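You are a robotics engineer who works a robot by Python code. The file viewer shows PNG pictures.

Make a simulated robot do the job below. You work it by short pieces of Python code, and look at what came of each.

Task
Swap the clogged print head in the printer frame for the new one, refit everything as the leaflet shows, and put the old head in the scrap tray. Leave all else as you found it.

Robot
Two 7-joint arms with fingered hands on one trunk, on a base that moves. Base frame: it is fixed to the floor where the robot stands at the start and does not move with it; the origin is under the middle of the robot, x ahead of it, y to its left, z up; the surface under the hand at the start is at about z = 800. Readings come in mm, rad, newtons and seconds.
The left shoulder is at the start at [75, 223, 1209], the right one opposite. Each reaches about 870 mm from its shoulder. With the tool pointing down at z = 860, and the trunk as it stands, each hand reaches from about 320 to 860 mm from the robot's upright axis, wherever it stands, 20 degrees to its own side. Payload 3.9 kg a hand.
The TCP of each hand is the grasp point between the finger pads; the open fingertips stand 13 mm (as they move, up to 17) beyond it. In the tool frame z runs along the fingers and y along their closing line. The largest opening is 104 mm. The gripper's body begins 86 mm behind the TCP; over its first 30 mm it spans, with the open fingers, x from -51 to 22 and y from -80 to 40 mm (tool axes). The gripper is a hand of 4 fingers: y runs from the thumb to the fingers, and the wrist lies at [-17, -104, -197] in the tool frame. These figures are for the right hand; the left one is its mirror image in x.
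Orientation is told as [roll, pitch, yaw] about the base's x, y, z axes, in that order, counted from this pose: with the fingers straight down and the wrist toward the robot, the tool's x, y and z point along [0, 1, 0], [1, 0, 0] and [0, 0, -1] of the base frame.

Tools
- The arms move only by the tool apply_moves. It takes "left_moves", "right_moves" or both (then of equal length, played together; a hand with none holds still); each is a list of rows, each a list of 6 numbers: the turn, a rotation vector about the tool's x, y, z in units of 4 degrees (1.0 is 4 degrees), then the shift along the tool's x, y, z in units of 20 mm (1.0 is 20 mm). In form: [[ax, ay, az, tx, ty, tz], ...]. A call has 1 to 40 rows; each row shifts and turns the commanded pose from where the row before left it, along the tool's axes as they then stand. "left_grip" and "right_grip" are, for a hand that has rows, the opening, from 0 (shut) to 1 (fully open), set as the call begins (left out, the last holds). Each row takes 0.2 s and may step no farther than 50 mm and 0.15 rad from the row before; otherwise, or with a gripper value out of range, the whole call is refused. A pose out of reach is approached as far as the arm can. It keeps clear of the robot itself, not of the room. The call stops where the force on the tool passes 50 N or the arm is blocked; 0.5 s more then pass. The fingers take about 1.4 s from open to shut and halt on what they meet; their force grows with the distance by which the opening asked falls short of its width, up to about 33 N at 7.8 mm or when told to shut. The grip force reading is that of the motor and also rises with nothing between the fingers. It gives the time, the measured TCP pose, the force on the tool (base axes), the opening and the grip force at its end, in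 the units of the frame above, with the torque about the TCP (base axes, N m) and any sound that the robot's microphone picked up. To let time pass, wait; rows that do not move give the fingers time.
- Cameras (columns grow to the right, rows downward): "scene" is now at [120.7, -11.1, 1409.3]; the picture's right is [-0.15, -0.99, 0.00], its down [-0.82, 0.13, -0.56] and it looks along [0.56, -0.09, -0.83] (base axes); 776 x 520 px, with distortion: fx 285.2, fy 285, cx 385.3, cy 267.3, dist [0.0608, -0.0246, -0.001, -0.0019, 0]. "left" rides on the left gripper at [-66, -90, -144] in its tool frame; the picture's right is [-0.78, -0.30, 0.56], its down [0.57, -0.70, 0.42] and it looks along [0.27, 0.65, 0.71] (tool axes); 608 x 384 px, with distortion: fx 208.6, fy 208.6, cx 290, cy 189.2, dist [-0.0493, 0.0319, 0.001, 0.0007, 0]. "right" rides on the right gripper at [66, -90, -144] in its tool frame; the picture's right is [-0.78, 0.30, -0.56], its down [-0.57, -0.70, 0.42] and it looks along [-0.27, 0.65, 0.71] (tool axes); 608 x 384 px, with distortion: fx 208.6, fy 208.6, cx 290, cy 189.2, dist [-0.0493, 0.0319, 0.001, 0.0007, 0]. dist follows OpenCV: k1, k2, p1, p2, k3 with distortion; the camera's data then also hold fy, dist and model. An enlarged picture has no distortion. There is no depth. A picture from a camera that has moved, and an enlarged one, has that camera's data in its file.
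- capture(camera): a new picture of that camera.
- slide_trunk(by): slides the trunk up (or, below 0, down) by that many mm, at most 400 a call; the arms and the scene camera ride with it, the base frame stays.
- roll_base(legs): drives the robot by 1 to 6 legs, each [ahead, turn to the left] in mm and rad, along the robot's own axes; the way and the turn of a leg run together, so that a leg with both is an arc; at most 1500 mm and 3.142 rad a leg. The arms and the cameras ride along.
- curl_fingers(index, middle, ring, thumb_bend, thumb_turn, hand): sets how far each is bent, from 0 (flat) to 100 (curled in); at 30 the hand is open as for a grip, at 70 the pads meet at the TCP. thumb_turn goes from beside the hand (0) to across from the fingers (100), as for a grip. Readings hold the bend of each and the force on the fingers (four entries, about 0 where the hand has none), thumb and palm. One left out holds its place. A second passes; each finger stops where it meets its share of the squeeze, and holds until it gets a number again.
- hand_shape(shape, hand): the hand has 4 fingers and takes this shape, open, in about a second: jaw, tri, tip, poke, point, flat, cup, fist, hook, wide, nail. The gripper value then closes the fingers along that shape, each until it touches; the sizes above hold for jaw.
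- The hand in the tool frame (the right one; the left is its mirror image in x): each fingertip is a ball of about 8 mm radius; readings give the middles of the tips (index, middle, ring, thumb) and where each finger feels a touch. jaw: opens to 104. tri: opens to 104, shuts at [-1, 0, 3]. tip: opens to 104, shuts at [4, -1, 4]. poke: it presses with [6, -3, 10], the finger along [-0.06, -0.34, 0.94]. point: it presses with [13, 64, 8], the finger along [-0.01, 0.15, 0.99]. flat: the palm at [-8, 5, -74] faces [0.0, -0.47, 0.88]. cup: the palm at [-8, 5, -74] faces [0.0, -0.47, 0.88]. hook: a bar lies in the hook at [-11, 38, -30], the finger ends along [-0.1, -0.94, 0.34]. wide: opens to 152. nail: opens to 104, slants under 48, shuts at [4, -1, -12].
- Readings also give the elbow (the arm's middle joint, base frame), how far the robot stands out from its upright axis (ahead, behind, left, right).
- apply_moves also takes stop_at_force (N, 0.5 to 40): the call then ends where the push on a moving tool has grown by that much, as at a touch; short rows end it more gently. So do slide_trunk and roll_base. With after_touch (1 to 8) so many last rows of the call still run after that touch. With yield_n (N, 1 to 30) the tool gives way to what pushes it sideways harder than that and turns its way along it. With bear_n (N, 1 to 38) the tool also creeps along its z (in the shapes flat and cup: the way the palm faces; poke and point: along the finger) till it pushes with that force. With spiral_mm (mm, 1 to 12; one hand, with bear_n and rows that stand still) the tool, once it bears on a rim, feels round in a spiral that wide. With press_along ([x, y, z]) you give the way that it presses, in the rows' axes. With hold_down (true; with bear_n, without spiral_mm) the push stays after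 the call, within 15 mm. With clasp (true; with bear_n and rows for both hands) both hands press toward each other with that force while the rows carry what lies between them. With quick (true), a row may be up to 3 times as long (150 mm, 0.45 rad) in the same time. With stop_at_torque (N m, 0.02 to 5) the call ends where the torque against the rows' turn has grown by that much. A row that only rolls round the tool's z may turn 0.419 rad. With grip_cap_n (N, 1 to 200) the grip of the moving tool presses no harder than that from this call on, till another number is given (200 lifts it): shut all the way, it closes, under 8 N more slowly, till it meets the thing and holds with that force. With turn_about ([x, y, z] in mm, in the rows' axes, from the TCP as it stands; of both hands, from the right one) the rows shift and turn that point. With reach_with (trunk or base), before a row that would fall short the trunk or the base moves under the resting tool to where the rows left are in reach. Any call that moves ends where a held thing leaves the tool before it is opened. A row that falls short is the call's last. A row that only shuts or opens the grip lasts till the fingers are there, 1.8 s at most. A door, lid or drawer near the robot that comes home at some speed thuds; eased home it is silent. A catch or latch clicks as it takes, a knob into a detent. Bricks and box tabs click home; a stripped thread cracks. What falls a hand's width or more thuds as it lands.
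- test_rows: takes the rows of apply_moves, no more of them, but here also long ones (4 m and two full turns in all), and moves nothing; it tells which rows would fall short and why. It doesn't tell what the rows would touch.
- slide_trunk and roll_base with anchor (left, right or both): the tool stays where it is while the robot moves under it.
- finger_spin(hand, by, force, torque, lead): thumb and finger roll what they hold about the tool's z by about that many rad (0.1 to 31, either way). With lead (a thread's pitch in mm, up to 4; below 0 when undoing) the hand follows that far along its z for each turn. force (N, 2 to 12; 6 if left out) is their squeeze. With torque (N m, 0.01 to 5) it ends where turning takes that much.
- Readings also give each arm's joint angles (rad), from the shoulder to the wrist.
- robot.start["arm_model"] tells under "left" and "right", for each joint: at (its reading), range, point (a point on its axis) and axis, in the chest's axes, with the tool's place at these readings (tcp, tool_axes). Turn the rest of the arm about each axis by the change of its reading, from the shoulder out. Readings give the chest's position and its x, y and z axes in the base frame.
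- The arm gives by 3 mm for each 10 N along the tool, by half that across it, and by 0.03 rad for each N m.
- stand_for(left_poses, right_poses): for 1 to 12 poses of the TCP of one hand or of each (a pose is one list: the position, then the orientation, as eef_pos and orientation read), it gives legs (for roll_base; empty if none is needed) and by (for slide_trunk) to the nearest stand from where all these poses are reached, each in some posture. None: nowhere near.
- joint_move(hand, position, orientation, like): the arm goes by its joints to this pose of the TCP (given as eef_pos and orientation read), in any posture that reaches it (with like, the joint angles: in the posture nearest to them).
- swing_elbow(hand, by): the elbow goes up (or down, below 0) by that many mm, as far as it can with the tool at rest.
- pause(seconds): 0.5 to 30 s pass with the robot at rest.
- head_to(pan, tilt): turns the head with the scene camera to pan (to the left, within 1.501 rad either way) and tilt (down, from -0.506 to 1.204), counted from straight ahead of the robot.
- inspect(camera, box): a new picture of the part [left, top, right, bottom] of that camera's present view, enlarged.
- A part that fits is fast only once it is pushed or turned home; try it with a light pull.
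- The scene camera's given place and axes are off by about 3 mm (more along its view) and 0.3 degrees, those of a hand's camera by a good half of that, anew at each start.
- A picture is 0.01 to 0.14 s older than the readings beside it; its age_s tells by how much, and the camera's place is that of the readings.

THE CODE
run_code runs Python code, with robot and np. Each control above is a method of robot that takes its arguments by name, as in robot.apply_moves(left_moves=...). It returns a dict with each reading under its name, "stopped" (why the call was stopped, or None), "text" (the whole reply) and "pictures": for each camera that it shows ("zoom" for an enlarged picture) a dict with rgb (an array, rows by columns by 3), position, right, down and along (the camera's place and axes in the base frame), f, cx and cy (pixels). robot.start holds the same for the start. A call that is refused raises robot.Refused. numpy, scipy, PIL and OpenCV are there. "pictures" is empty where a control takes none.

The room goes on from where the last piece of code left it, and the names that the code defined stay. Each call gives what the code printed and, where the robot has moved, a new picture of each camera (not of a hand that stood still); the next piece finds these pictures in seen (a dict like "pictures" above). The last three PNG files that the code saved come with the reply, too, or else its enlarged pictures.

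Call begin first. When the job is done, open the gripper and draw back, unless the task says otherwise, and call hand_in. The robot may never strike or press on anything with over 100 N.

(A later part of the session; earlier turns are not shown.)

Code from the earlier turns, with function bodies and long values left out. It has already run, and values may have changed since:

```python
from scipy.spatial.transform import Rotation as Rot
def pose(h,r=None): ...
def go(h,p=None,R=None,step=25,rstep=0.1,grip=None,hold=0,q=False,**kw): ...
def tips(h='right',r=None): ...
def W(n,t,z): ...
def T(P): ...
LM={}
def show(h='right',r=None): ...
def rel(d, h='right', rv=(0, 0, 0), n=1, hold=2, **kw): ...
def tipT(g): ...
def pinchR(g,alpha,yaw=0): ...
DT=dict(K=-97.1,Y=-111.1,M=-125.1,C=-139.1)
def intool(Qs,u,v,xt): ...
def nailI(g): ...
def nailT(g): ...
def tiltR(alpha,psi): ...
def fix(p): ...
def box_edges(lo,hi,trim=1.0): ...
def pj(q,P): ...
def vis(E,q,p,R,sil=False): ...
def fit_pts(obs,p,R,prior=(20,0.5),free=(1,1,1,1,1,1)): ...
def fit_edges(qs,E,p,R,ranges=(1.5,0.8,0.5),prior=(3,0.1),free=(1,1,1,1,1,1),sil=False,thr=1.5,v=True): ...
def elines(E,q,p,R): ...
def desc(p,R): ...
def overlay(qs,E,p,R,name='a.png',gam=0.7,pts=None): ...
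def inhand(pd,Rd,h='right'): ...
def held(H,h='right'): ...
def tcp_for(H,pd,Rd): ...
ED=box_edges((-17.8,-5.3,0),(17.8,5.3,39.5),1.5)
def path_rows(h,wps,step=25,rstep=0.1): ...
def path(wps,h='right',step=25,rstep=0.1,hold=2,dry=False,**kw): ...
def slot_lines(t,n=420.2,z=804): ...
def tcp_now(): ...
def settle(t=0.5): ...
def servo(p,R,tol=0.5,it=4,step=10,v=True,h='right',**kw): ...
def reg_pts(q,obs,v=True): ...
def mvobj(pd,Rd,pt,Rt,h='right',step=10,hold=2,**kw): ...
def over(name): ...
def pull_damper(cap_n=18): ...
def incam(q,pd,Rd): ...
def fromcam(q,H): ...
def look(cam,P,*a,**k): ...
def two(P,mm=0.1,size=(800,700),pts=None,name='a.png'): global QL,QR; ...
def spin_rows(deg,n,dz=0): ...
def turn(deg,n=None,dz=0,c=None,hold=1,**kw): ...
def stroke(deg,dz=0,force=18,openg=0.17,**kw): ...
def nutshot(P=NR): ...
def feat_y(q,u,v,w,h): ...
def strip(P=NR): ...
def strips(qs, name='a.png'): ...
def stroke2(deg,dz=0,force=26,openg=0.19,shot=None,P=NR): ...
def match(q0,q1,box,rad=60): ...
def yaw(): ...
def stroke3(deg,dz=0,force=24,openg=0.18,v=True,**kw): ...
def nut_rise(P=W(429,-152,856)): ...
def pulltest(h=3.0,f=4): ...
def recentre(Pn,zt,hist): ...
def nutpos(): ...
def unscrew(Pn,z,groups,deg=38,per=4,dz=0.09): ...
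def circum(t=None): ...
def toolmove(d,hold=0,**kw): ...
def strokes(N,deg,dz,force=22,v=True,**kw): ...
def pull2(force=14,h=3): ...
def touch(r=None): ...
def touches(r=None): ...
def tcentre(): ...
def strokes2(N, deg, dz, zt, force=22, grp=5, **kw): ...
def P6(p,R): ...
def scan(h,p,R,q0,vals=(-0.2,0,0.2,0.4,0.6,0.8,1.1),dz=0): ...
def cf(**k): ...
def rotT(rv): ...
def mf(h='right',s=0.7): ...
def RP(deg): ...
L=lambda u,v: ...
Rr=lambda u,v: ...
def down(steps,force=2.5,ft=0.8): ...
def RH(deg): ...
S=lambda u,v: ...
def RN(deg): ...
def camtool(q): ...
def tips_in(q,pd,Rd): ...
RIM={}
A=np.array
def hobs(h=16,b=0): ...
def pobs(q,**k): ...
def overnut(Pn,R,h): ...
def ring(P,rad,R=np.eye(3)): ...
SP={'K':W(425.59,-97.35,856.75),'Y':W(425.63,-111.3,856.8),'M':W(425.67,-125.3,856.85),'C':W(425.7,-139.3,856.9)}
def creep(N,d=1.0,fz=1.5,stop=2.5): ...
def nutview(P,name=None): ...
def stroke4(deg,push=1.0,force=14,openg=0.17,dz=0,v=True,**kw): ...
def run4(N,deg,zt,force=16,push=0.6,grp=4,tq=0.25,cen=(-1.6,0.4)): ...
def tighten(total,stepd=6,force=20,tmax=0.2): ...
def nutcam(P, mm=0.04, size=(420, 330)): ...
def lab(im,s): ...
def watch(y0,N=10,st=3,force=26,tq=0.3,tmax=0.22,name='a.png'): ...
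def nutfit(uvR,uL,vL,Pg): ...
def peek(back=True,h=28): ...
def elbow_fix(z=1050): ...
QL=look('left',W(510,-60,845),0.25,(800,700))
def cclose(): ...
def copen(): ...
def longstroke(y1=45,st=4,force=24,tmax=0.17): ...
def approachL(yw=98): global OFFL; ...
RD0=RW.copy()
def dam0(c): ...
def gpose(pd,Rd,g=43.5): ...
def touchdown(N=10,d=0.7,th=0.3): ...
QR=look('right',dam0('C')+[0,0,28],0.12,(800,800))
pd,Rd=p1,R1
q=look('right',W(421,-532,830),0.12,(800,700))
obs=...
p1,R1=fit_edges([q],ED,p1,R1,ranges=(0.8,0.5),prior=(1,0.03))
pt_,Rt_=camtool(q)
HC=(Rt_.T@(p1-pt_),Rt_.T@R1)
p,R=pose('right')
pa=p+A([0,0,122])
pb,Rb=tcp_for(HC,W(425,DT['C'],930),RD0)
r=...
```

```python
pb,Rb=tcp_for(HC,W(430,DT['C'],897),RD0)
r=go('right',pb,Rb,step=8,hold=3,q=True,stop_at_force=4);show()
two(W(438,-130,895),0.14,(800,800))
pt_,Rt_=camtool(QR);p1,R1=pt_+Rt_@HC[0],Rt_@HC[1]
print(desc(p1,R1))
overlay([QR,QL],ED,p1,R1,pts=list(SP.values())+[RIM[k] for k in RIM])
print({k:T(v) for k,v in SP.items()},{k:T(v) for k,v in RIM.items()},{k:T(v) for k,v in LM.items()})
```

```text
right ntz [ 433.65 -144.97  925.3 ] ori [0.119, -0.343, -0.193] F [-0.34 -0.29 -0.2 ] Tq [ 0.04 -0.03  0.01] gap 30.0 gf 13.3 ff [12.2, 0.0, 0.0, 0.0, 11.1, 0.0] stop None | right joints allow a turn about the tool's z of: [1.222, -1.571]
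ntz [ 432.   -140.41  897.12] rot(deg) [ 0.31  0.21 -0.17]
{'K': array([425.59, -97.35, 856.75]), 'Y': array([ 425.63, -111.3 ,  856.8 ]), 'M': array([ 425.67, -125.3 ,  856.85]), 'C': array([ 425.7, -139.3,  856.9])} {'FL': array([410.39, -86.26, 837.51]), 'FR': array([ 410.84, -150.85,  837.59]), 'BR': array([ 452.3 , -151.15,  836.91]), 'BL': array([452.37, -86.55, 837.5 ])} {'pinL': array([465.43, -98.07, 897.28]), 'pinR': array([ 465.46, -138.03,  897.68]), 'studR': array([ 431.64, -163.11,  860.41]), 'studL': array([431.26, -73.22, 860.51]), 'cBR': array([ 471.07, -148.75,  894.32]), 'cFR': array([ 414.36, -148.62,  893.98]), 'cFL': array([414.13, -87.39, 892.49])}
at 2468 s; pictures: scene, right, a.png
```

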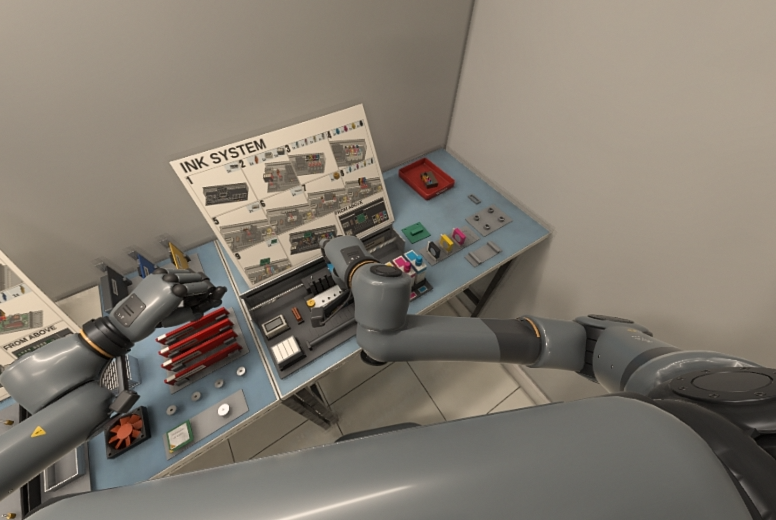

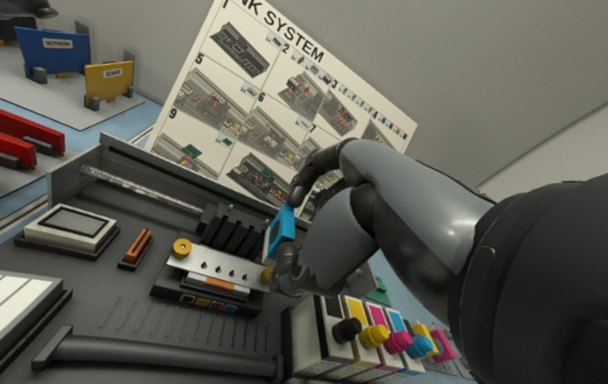

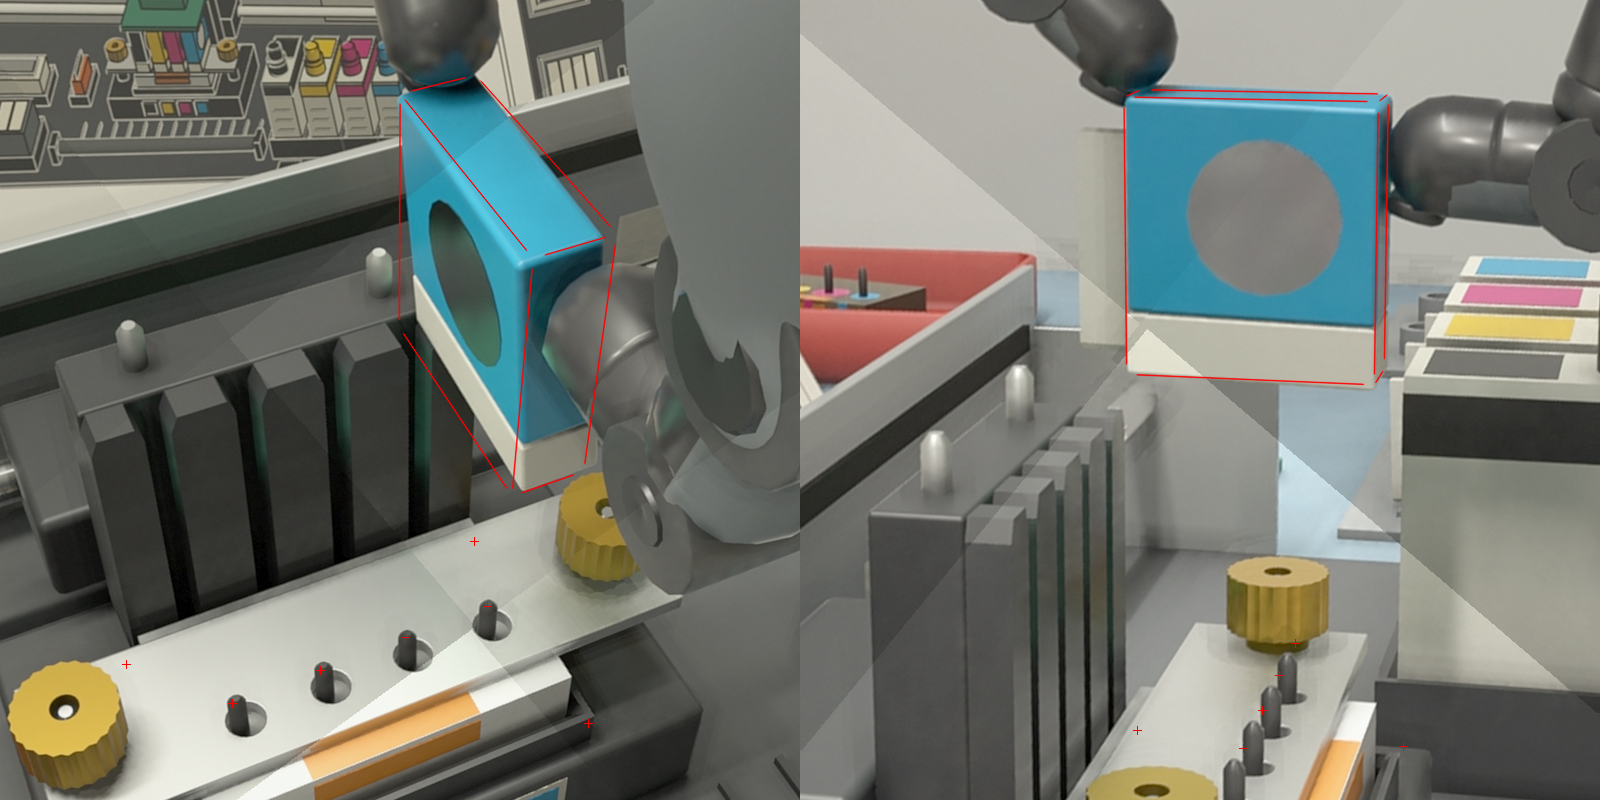

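```python
PL=W(465.43,-98.07,897.5);PR=W(465.45,-138.03,897.5)
SC={c:W(425.6,DT[c]-0.1,854.9) for c in 'KYMC'}
reg_pts(QR,[(PL,(128,325)),(PR,(378,252)),(SC['K'],(236.5,705)),(SC['Y'],(323.5,672)),(SC['M'],(407,640)),(SC['C'],(488,609))])
reg_pts(QL,[(PL,(136,433)),(PR,(220,367)),(SC['K'],(434,770)),(SC['Y'],(453,731)),(SC['M'],(471,695)),(SC['C'],(487,663))])
TFL,TBL,TFR,TBR,BFLd,BBL,BFR=(-17.8,5.3,39.5),(17.8,5.3,39.5),(-17.8,-5.3,39.5),(17.8,-5.3,39.5),(-17.8,5.3,0),(17.8,5.3,0),(-17.8,-5.3,0)
obs=[(QR,TFL,A([519,266])),(QR,TBL,A([398,96])),(QR,TFR,A([606,237])),(QR,BFLd,A([522,493])),(QR,BBL,A([416,319])),(QR,BFR,A([598,464])),
(QL,TBL,A([325,98])),(QL,TFL,A([578,103])),(QL,BFLd,A([574,390])),(QL,BBL,A([326,374])),(QL,TFR,A([593,95]))]
p1,R1=fit_pts(obs,p1,R1);print(desc(p1,R1))
p1,R1=fit_edges([QR,QL],ED,p1,R1,ranges=(0.8,0.5),prior=(1,0.03));print(desc(p1,R1))
pt_,Rt_=camtool(QR)
print('tool in damper',R1.T@(pt_-p1))
print('nailI',R1.T@(pt_+Rt_@A([4.7,18.3,-3.8])-p1),'nailT',R1.T@(pt_+Rt_@A([1.6,-21,-4.3])-p1))
print('balls',(R1.T@((pt_+tips()@Rt_.T)-p1).T).T, touches())
overlay([QR,QL],ED,p1,R1,pts=list(SC.values())+[PL,PR])
```

```text
reg right [-0.89  0.97  0.26] res [-0.37  0.06 -0.11  0.14  0.02 -0.11  0.08 -0.09  0.18 -0.03  0.2   0.05]
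reg left [-1.04 -0.32  0.91] res [-0.19  0.11 -0.23  0.21  0.07 -0.19  0.12 -0.09  0.09  0.02  0.17 -0.07]
pt rms mm 0.25
ntz [ 430.76 -141.52  898.18] rot(deg) [-4.62 -0.64 -2.13]
edge fit n 395 median mm 0.086
ntz [ 430.73 -141.62  898.24] rot(deg) [-5.43 -1.04 -2.19]
tool in damper [ 3.18 -5.83 26.88]
nailI [19.65 -5.05 36.84] nailT [-17.73  -1.23  24.92]
balls [[ 21.33  -2.5   45.45]
 [-18.8  -25.09  77.69]
 [-25.34 -44.46  78.79]
 [-24.82  -4.71  32.05]] [[3.9, 18.0, -4.1], None, None, [0.3, -19.8, -4.4]]
at 2468 s; pictures: a.png
```

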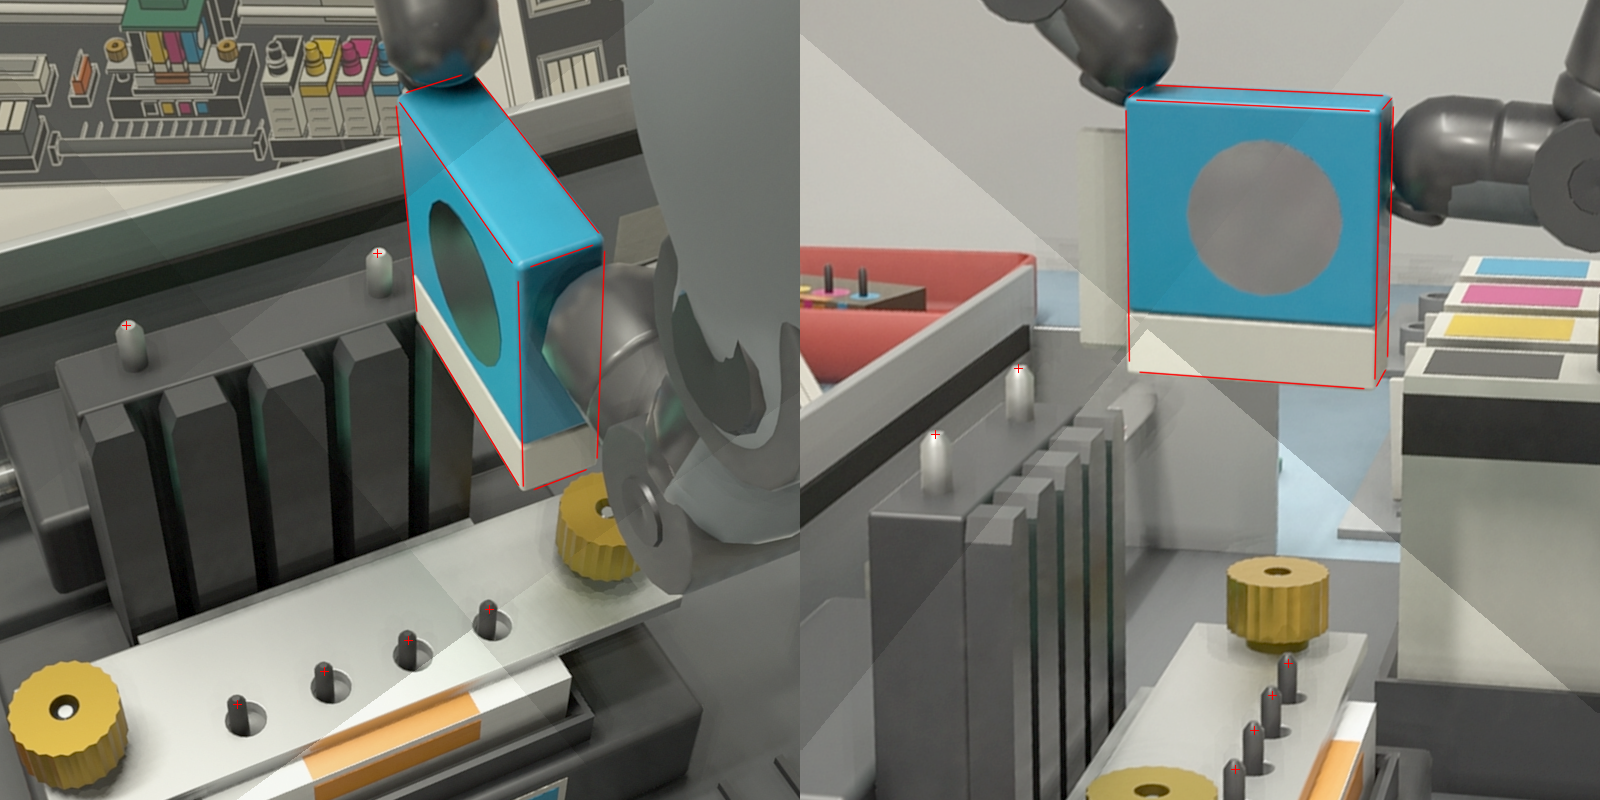

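```python
HC=(Rt_.T@(p1-pt_),Rt_.T@R1)
r=mvobj(p1,R1,W(431.0,DT['C'],896),RD0,hold=4);show()
def meas(H,Pc=None,mm=0.14,size=(800,800),rng=(1.5,0.8,0.5)):
    global QR,QL
    Pc=held(H)[0]+A([0,0,-2])+W(7,6,0) if Pc is None else Pc
    QR=look('right',Pc,mm,size);QL=look('left',Pc,mm,size)
    pt_,Rt_=camtool(QR);p1,R1=pt_+Rt_@H[0],Rt_@H[1]
    overlay([QR,QL],ED,p1,R1,pts=list(SC.values())+[PL,PR]);return p1,R1
p1,R1=meas(HC,W(438,-130,895));print(desc(p1,R1),touches())
```

```text
right ntz [ 433.98 -144.46  922.7 ] ori [0.215, -0.308, -0.185] F [-0.07 -0.41 -0.6 ] Tq [0.   0.   0.01] gap 30.0 gf 13.3 ff [12.2, 0.0, 0.1, 0.0, 11.0, 0.0] stop None | right joints allow a turn about the tool's z of: [1.222, -3.491]
ntz [ 431.37 -138.63  896.41] rot(deg) [ 0.11 -0.21  0.02] [[3.9, 17.6, -3.8], None, None, [-0.5, -20.1, -4.3]]
at 2469 s; pictures: scene, right, a.png
```

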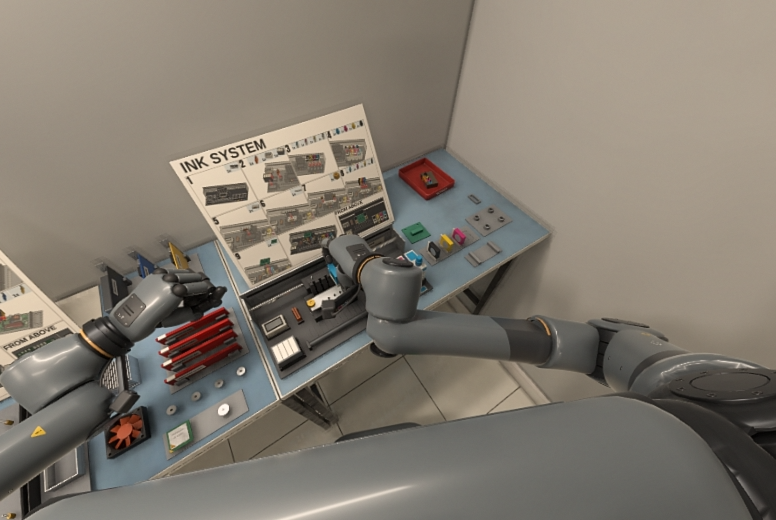

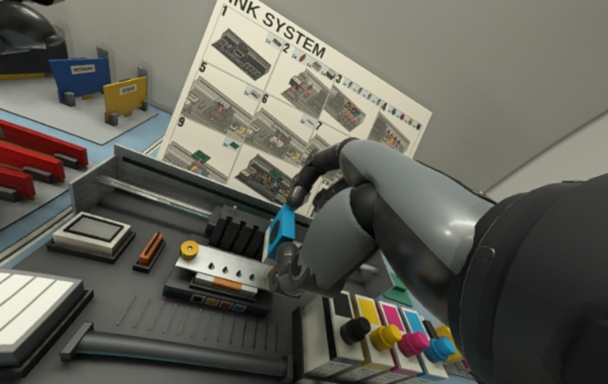

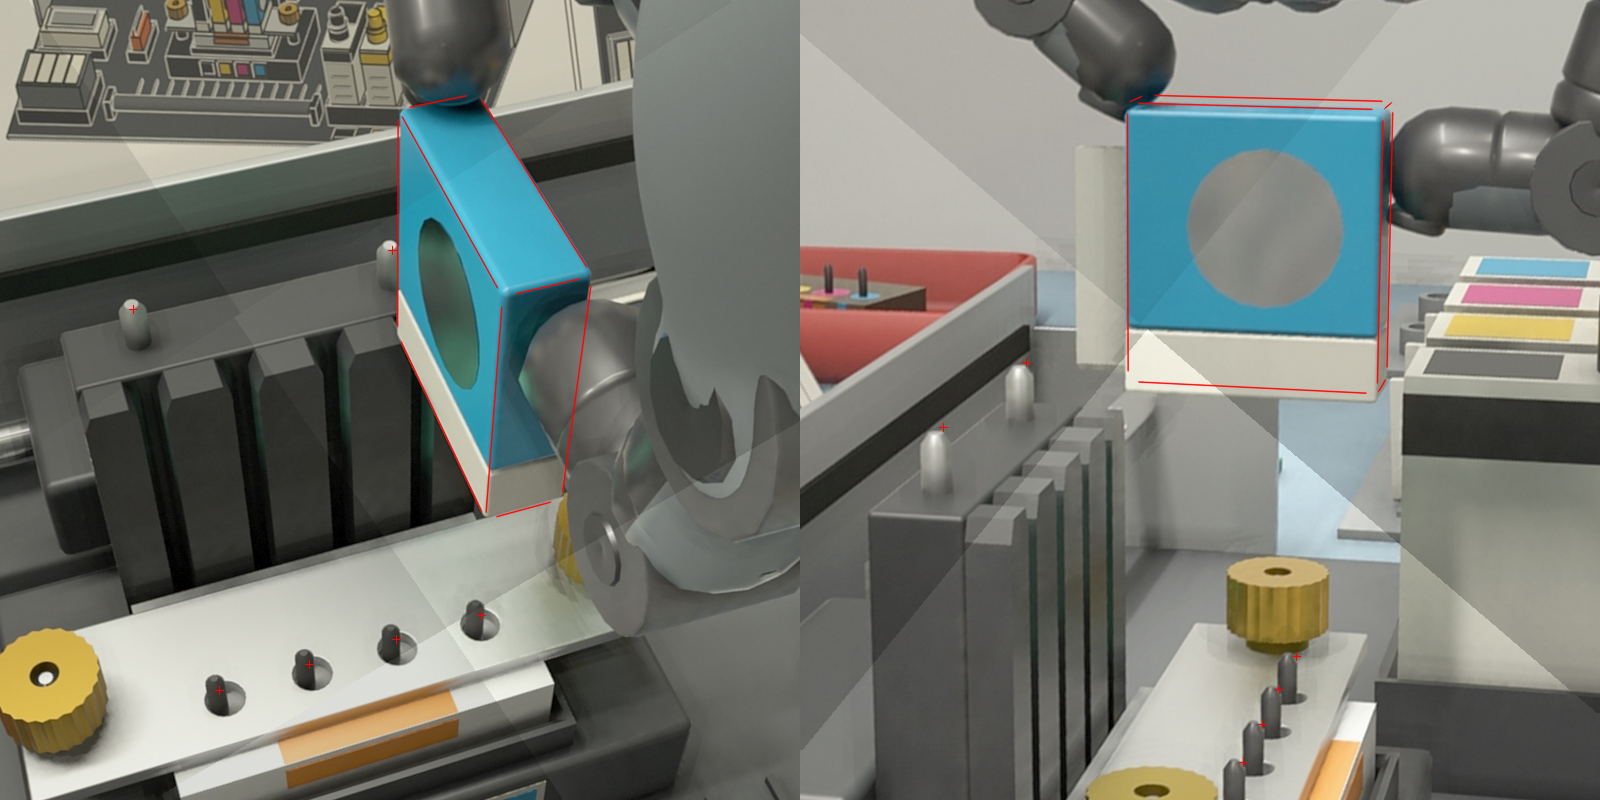

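```python
def regL():
    reg_pts(QL,[(PL,(136,433)),(PR,(220,367)),(SC['K'],(434,770)),(SC['Y'],(453,731)),(SC['M'],(471,695)),(SC['C'],(487,663))])
regL()
reg_pts(QR,[(PL,(132,304)),(PR,(390,245)),(SC['K'],(215.5,685)),(SC['Y'],(304.5,658)),(SC['M'],(391,634)),(SC['C'],(475,609))])
def fitd(H,rng=(1.2,0.8,0.5),name='a.png'):
    pt_,Rt_=camtool(QR);p1,R1=pt_+Rt_@H[0],Rt_@H[1];print('pred',desc(p1,R1))
    p1,R1=fit_edges([QR,QL],ED,p1,R1,ranges=rng,prior=(2,0.05));print('fit ',desc(p1,R1))
    overlay([QR,QL],ED,p1,R1,name=name,pts=list(SC.values())+[PL,PR])
    return p1,R1,(Rt_.T@(p1-pt_),Rt_.T@R1)
p1,R1,HC=fitd(HC)
# tongue corners from left view on the damper mid-plane
def onplane(q,uv,P0,nrm):
    d=q['along']+q['right']*(uv[0]-q['cx'])/q['f']+q['down']*(uv[1]-q['cy'])/q['f']
    return q['position']+d*((P0-q['position'])@nrm)/(d@nrm)
for uv in [(277,147),(278,363),(325,365)]: print(R1.T@(onplane(QL,uv,p1+R1@A([0,1.5,0]),R1[:,1])-p1))
```

```text
reg left [-1.04 -0.32  0.91] res [-0.19  0.11 -0.23  0.21  0.07 -0.19  0.12 -0.09  0.09  0.02  0.17 -0.07]
reg right [-1.17 -0.27  0.03] res [-0.35  0.02 -0.26  0.17  0.05 -0.18  0.11  0.05  0.18 -0.08  0.29  0.05]
pred ntz [ 430.21 -138.9   896.44] rot(deg) [ 0.11 -0.21  0.02]
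edge fit n 401 median mm 0.099
fit  ntz [ 430.48 -139.04  896.16] rot(deg) [ 0.14 -0.16  0.17]
[25.77  1.5  33.8 ]
[25.9   1.5   2.59]
[18.94  1.5   2.62]
at 2469 s; pictures: a.png
```

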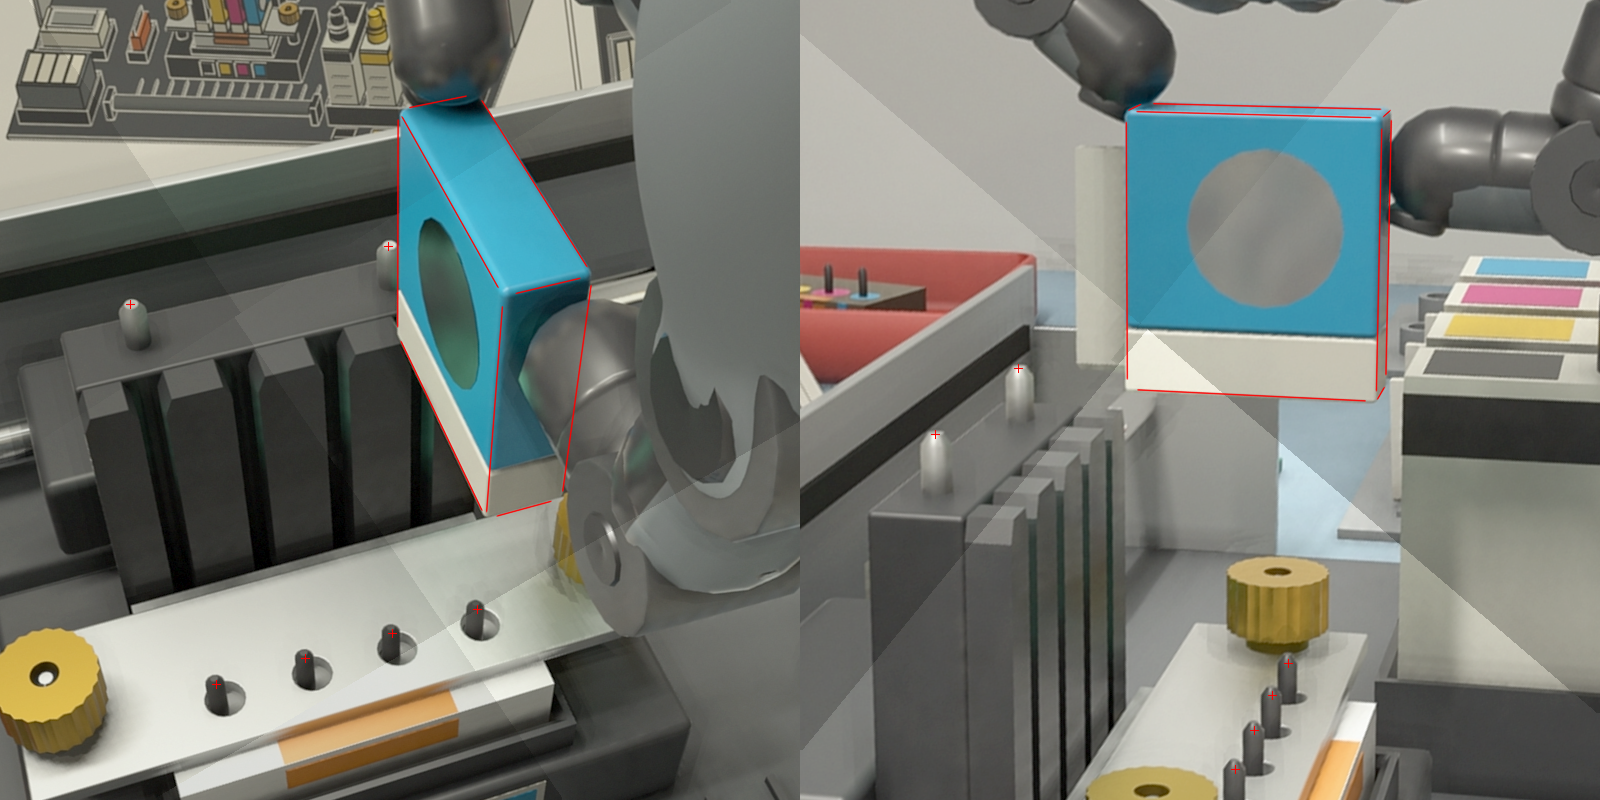

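```python
r=rel((0.4,0,-5),n=3,hold=2,stop_at_force=2.5);show()
r=creep(6,2.5,1.2,2.0)
p1,R1=meas(HC,W(438,-130,895));regL();print(desc(p1,R1))
```

```text
right ntz [ 433.05 -143.84  917.7 ] ori [0.215, -0.308, -0.185] F [-0.28 -0.64 -0.1 ] Tq [-0.03 -0.01  0.03] gap 30.0 gf 12.8 ff [12.3, 0.0, 0.0, 0.1, 11.1, 0.0] stop None | right joints allow a turn about the tool's z of: [1.222, -3.491]
[ 433.72 -145.33  915.6 ] [-0.32 -0.03 -0.29] [12.0, 0.0, 0.0, 0.0, 10.9, 0.1] False False [[5.0, 17.5, -4.1], None, None, [-1.3, -18.3, -3.4]]
[ 433.63 -144.53  912.7 ] [-0.31 -0.29 -0.85] [11.7, 0.1, 0.1, 0.0, 10.5, 0.0] False False [[6.6, 18.4, -3.6], None, None, [-0.6, -18.3, -4.1]]
[ 434.36 -144.85  911.  ] [-0.39  0.29  0.06] [11.8, 0.0, 0.1, 0.0, 10.5, 0.0] False False [[6.4, 17.6, -3.7], None, None, [-1.2, -19.0, -4.3]]
[ 433.66 -145.96  907.7 ] [ 0.11  0.32 -0.45] [11.9, 0.1, 0.0, 0.1, 10.3, 0.0] False False [[6.5, 18.3, -4.1], None, None, [-0.7, -19.2, -3.9]]
[ 432.77 -145.24  903.6 ] [-0.29 -0.02 -0.36] [11.8, 0.0, 0.0, 0.1, 10.3, 0.0] False False [[5.3, 17.9, -4.2], None, None, [-1.1, -19.5, -4.0]]
[ 433.16 -144.1   902.9 ] [0.23 0.33 0.08] [11.8, 0.1, 0.0, 0.0, 10.4, 0.0] False False [[6.3, 18.0, -3.7], None, None, [-1.1, -18.9, -4.3]]
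reg left [-1.04 -0.32  0.91] res [-0.19  0.11 -0.23  0.21  0.07 -0.19  0.12 -0.09  0.09  0.02  0.17 -0.07]
ntz [ 431.05 -140.04  875.56] rot(deg) [ 0.11 -0.25  0.23]
at 2477 s; pictures: scene, right, a.png
```

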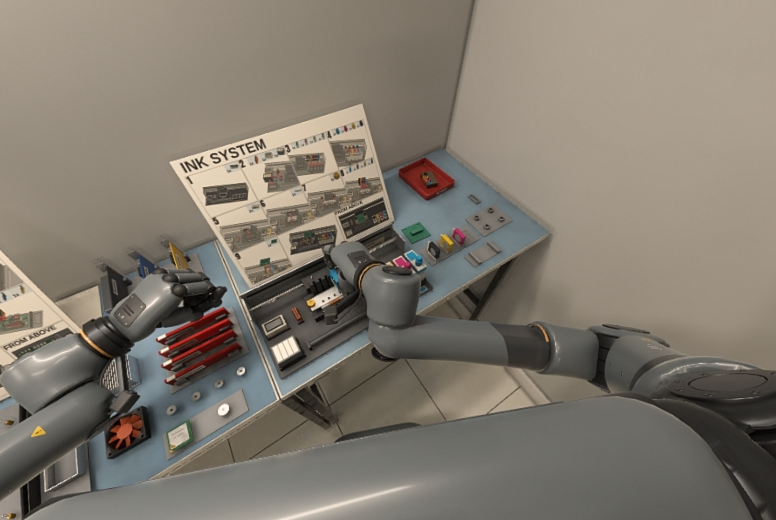

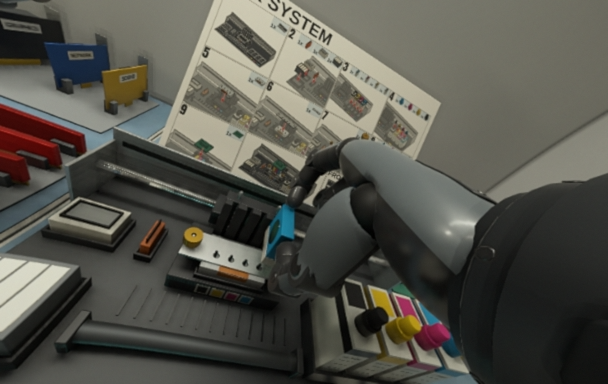

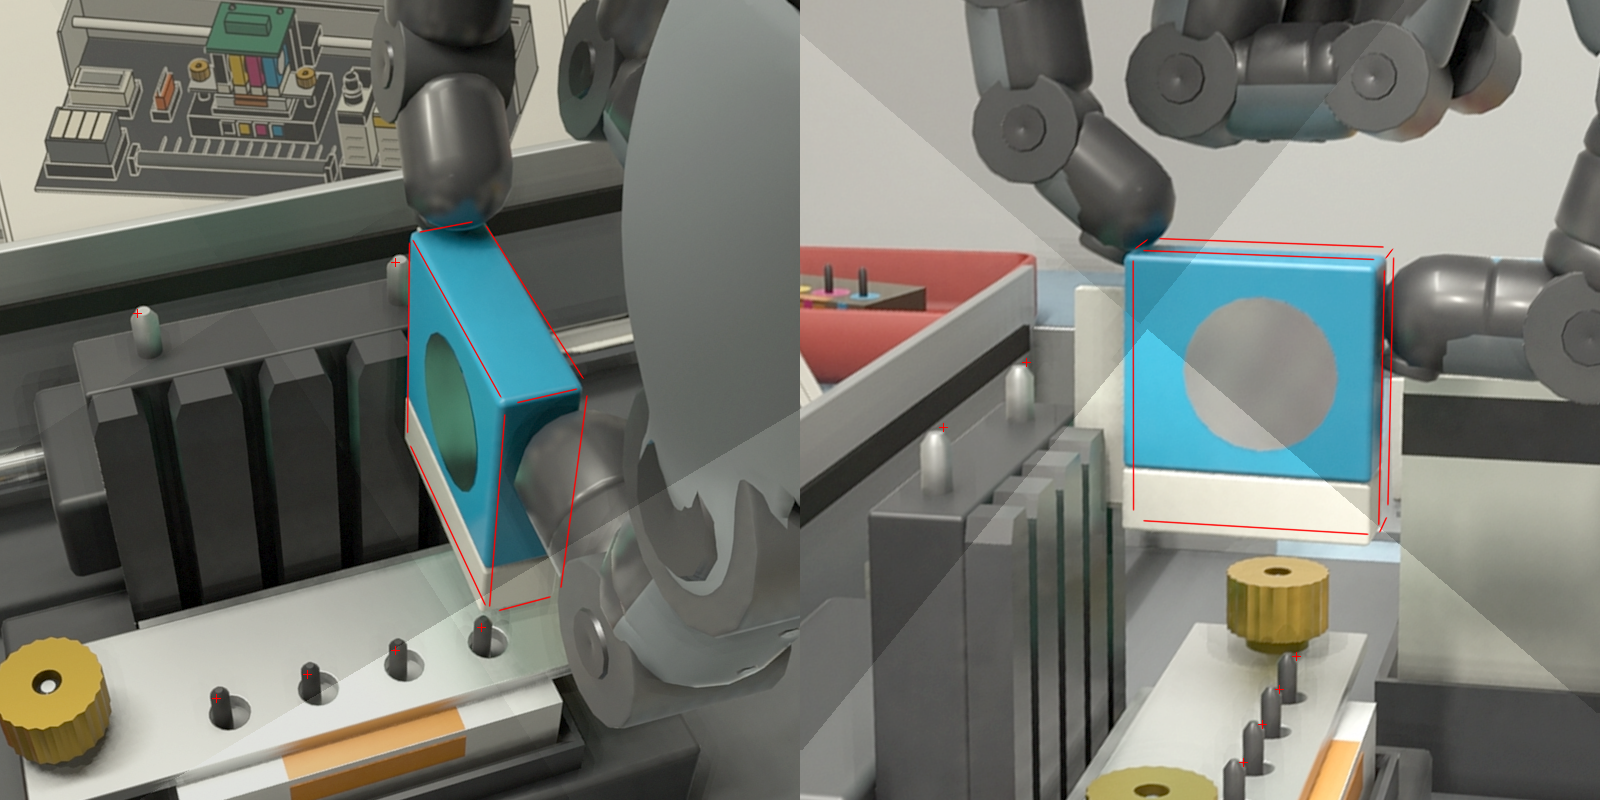

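```python
reg_pts(QR,[(PL,(144,311)),(PR,(398,259)),(SC['K'],(219.5,696)),(SC['Y'],(310.5,671)),(SC['M'],(398,648)),(SC['C'],(483,625))])
p1,R1,HC=fitd(HC)
```

```text
reg right [-0.46  0.71  0.24] res [-0.39 -0.01  0.01  0.21  0.07 -0.13  0.03  0.    0.11 -0.05  0.16 -0.  ]
pred ntz [ 430.59 -139.32  875.8 ] rot(deg) [ 0.11 -0.25  0.23]
edge fit n 395 median mm 0.091
fit  ntz [ 431.1  -138.76  875.57] rot(deg) [ 0.58 -0.61 -1.17]
at 2477 s; pictures: a.png
```

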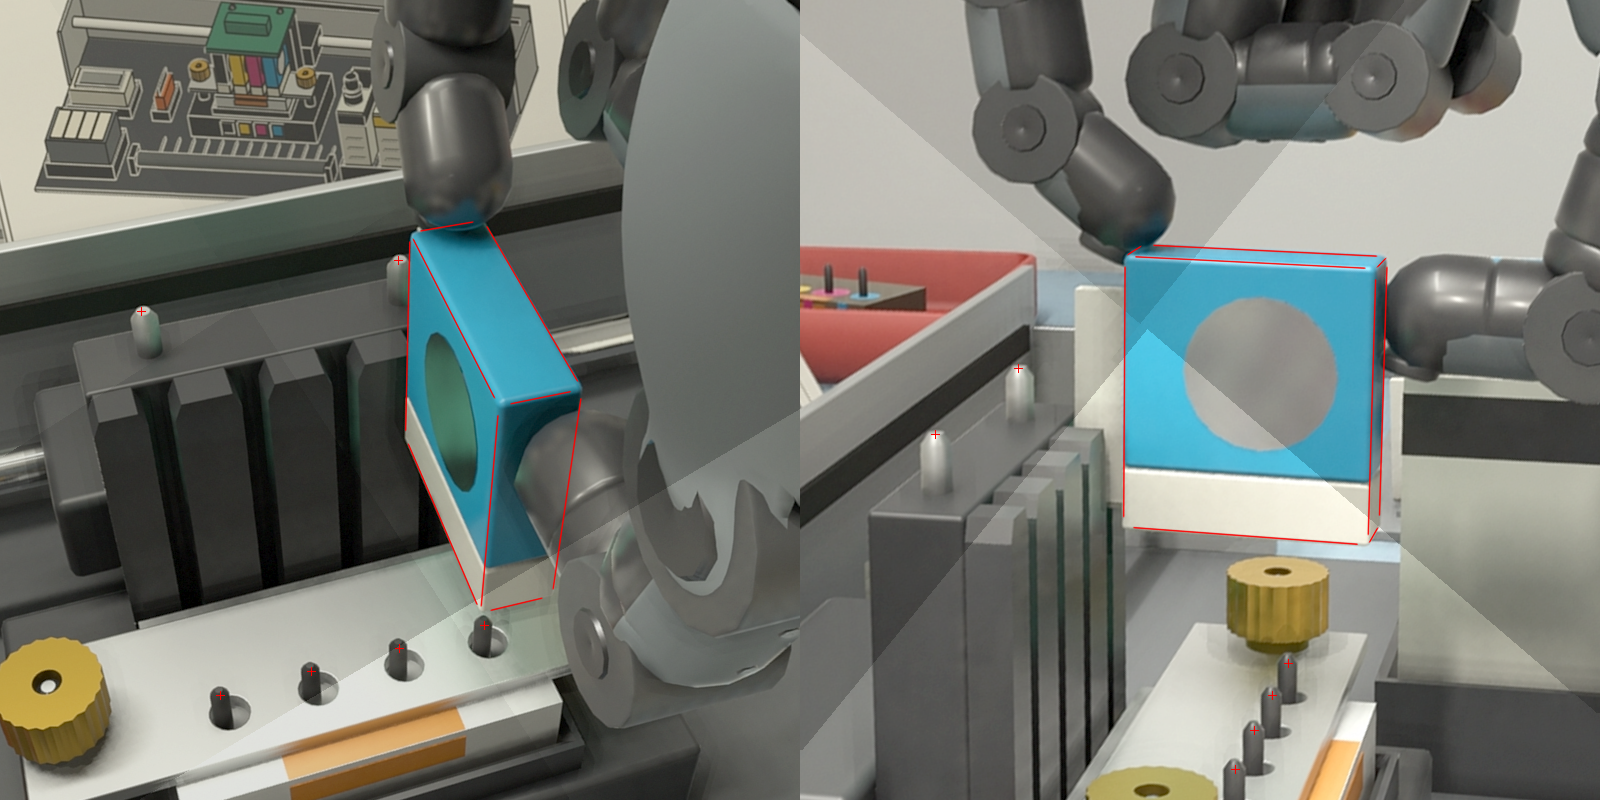

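```python
r=rel((0.0,-0.4,-5),n=3,hold=2,stop_at_force=2.5);show()
r=creep(4,3.0,1.2,2.0)
p1,R1=meas(HC,W(438,-130,895));regL();print(desc(p1,R1))
```

```text
right ntz [ 434.14 -144.86  897.9 ] ori [0.215, -0.308, -0.185] F [ 0.54 -0.02  0.  ] Tq [ 0.02  0.01 -0.01] gap 30.1 gf 13.5 ff [11.8, 0.1, 0.0, 0.0, 10.4, 0.0] stop None | right joints allow a turn about the tool's z of: [1.396, -3.491]
[ 433.57 -145.16  894.8 ] [-0.01 -0.24 -0.27] [11.9, 0.0, 0.0, 0.0, 10.3, 0.0] False False [[6.7, 18.7, -3.5], None, None, [-1.1, -19.5, -4.3]]
[ 433.46 -144.67  893.2 ] [ 0.15  0.29 -0.22] [11.9, 0.1, 0.0, 0.0, 10.4, 0.0] False False [[6.2, 17.5, -4.2], None, None, [-0.9, -19.3, -4.4]]
[ 435.48 -144.02  888.1 ] [-0.13  0.47 -0.2 ] [12.0, 0.0, 0.0, 0.0, 10.4, 0.0] False False [[6.3, 17.7, -3.9], None, None, [-0.7, -18.3, -5.1]]
[ 433.86 -145.5   886.1 ] [-0.01  0.22  0.02] [12.0, 0.1, 0.0, 0.0, 10.2, 0.0] False False [[6.3, 18.4, -4.3], None, None, [-0.7, -18.5, -4.6]]
reg left [-1.04 -0.32  0.91] res [-0.19  0.11 -0.23  0.21  0.07 -0.19  0.12 -0.09  0.09  0.02  0.17 -0.07]
ntz [ 433.59 -138.71  858.69] rot(deg) [ 0.59 -0.59 -1.21]
at 2482 s; pictures: scene, right, a.png
```

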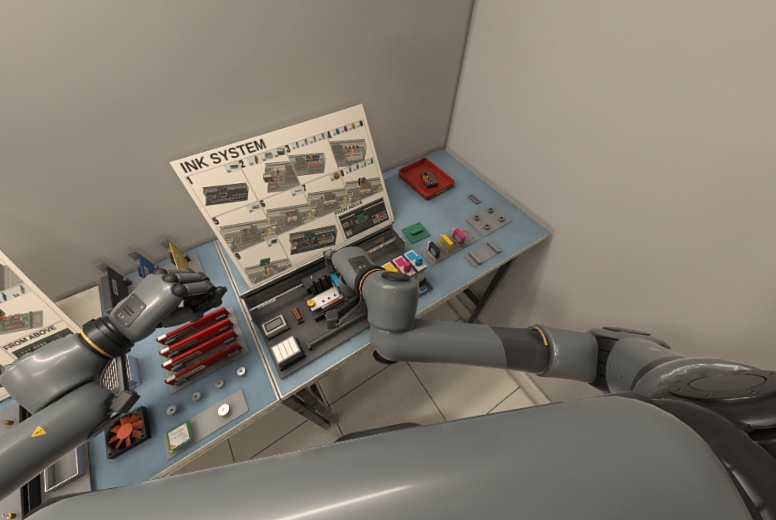

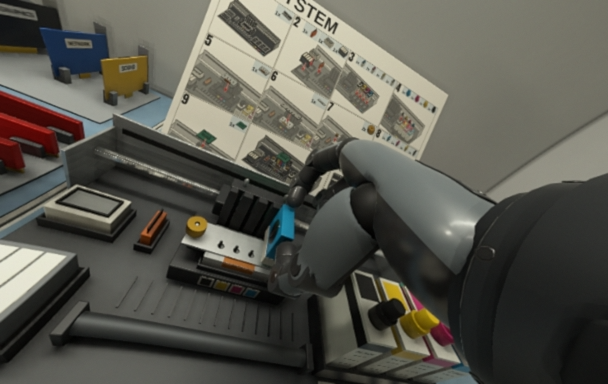

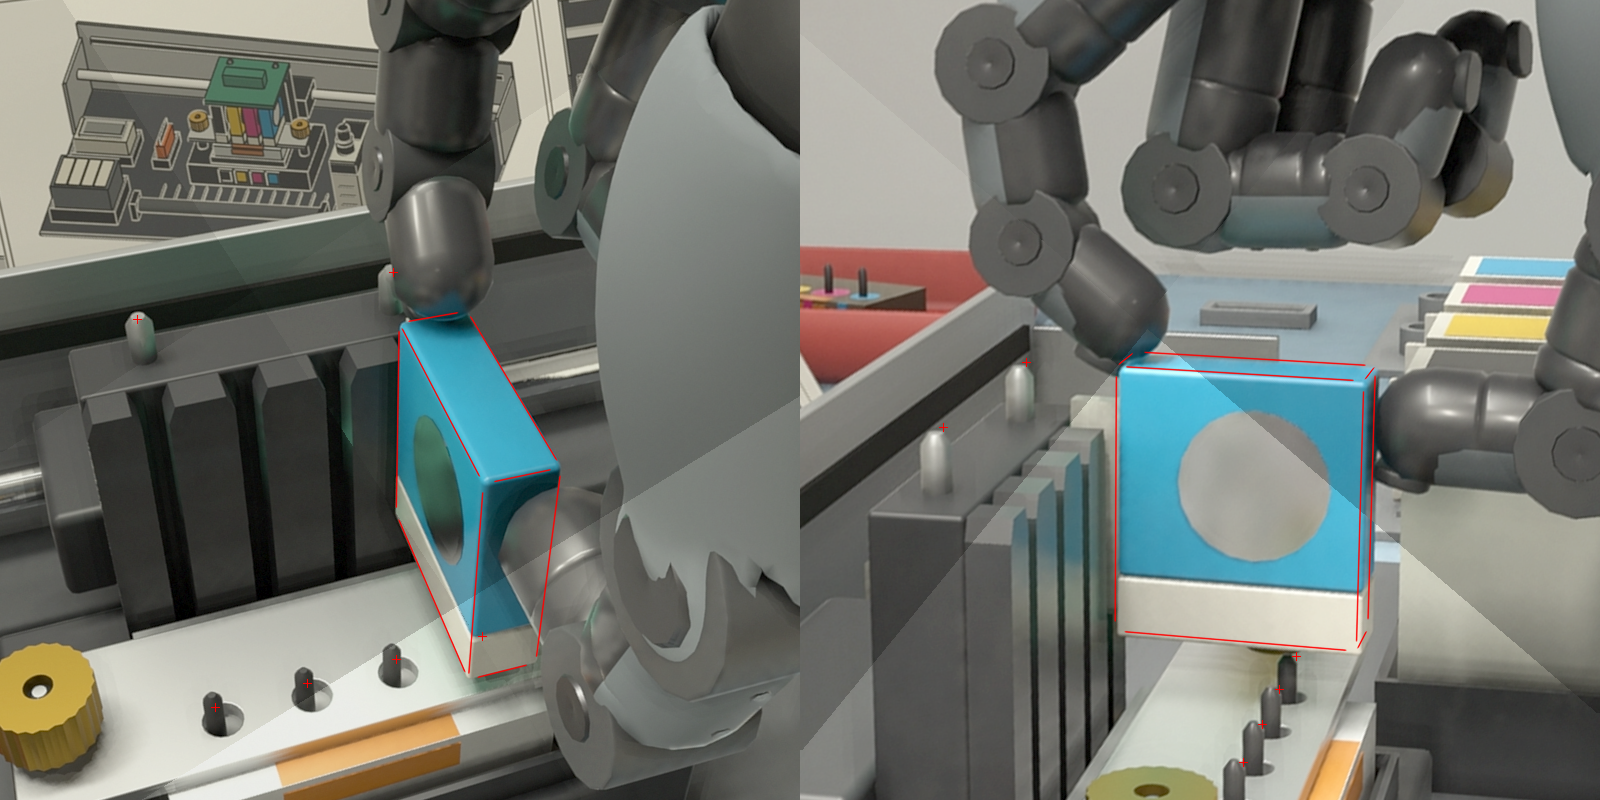

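```python
reg_pts(QR,[(PL,(139,316)),(PR,(390,268)),(SC['K'],(212,701)),(SC['Y'],(304,676)),(SC['M'],(392,652))])
p1,R1,HC=fitd(HC,(2,1,0.5))
print('socket',T(p1+R1@A([-5.7,0,0])))
```

```text
reg right [-1.66  0.05  0.49] res [-0.41 -0.04 -0.05  0.08  0.2  -0.1   0.12  0.    0.15  0.08]
pred ntz [ 431.92 -138.67  859.18] rot(deg) [ 0.59 -0.59 -1.21]
edge fit n 404 median mm 0.097
fit  ntz [ 431.94 -138.62  859.29] rot(deg) [ 0.51 -0.72 -1.28]
socket [ 426.24 -138.5   859.22]
at 2482 s; pictures: a.png
```

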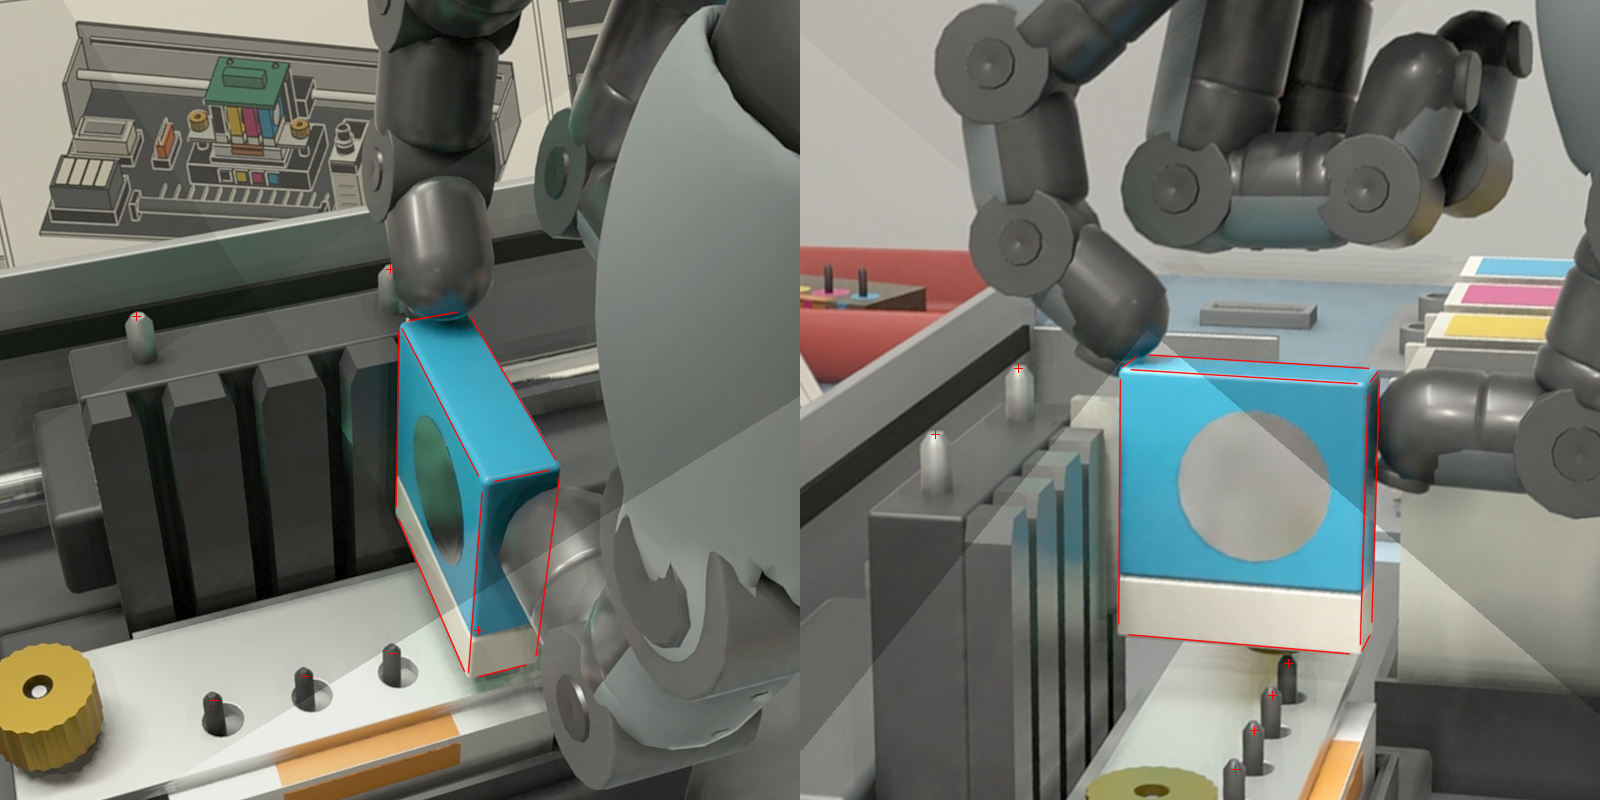

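```python
r=mvobj(p1,R1,W(431.3,DT['C']-0.05,858.5),Rot.from_rotvec(W(0.002,-0.004,-0.008)).as_matrix()@RD0,hold=3);show()
r=creep(9,1.0,1.5,2.5)
p1,R1=meas(HC,W(438,-130,895));regL();print(desc(p1,R1))
```

```text
right ntz [ 433.84 -145.05  885.  ] ori [0.203, -0.302, -0.172] F [-0.63 -0.71  0.5 ] Tq [-0.01  0.01  0.05] gap 30.1 gf 12.5 ff [12.6, 0.0, 0.0, 0.0, 10.4, 0.0] stop None | right joints allow a turn about the tool's z of: [1.396, -3.491]
[ 433.31 -144.5   883.1 ] [ 0.21  0.07 -0.37] [12.7, 0.1, 0.1, 0.1, 10.7, 0.1] False False [[4.9, 18.5, -4.4], None, None, [0.2, -20.6, -4.0]]
[ 432.92 -144.65  883.  ] [0.36 1.2  0.44] [13.3, 0.0, 0.0, 0.0, 10.9, 0.0] False False [[5.2, 17.6, -4.2], None, None, [-0.2, -20.2, -5.0]]
[ 432.23 -146.75  881.7 ] [0.15 0.64 0.9 ] [13.9, 0.0, 0.0, 0.0, 10.9, 0.0] False False [[4.2, 17.4, -4.1], None, None, [0.3, -20.1, -5.3]]
[ 432.77 -146.01  880.1 ] [1.41 1.46 1.13] [14.4, 0.0, 0.1, 0.0, 10.8, 0.0] False False [[4.4, 18.4, -3.8], None, None, [0.7, -19.9, -4.3]]
[ 433.04 -144.38  879.1 ] [-0.2   0.17 -0.19] [13.1, 0.1, 0.0, 0.0, 11.1, 0.0] False False [[5.0, 17.9, -5.0], None, None, [-1.7, -18.5, -4.6]]
[ 432.37 -146.16  878.3 ] [-0.21  1.06  0.34] [13.4, 0.0, 0.0, 0.1, 10.2, 0.0] False False [[5.6, 18.1, -4.4], None, None, [-1.6, -18.7, -5.0]]
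[ 433.02 -145.68  878.  ] [0.55 0.99 1.08] [19.1, 0.0, 0.0, 0.0, 10.3, 0.1] False right joints allow a turn about the tool's z of: [1.396, -3.665] / heard: snap [[5.1, 19.0, -4.4], None, None, [-1.0, -18.9, -4.8]]
[ 433.02 -145.68  878.  ] [0.36 0.78 1.26] [19.0, 0.0, 0.0, 0.0, 10.3, 0.0] False False [[5.1, 19.0, -3.1], None, None, [-1.3, -19.5, -4.4]]
[ 433.02 -145.68  878.  ] [1.82 1.86 2.63] [21.3, 0.1, 0.0, 0.1, 9.8, 0.1] False False [[4.7, 18.0, -3.3], None, None, [-1.0, -18.8, -4.5]]
reg left [-1.04 -0.33  0.91] res [-0.19  0.09 -0.24  0.22  0.07 -0.21  0.12 -0.1   0.09  0.02  0.17 -0.05]
ntz [ 431.91 -139.05  851.53] rot(deg) [-0.1  -0.34 -0.66]
at 2492 s; pictures: scene, right, a.png
```

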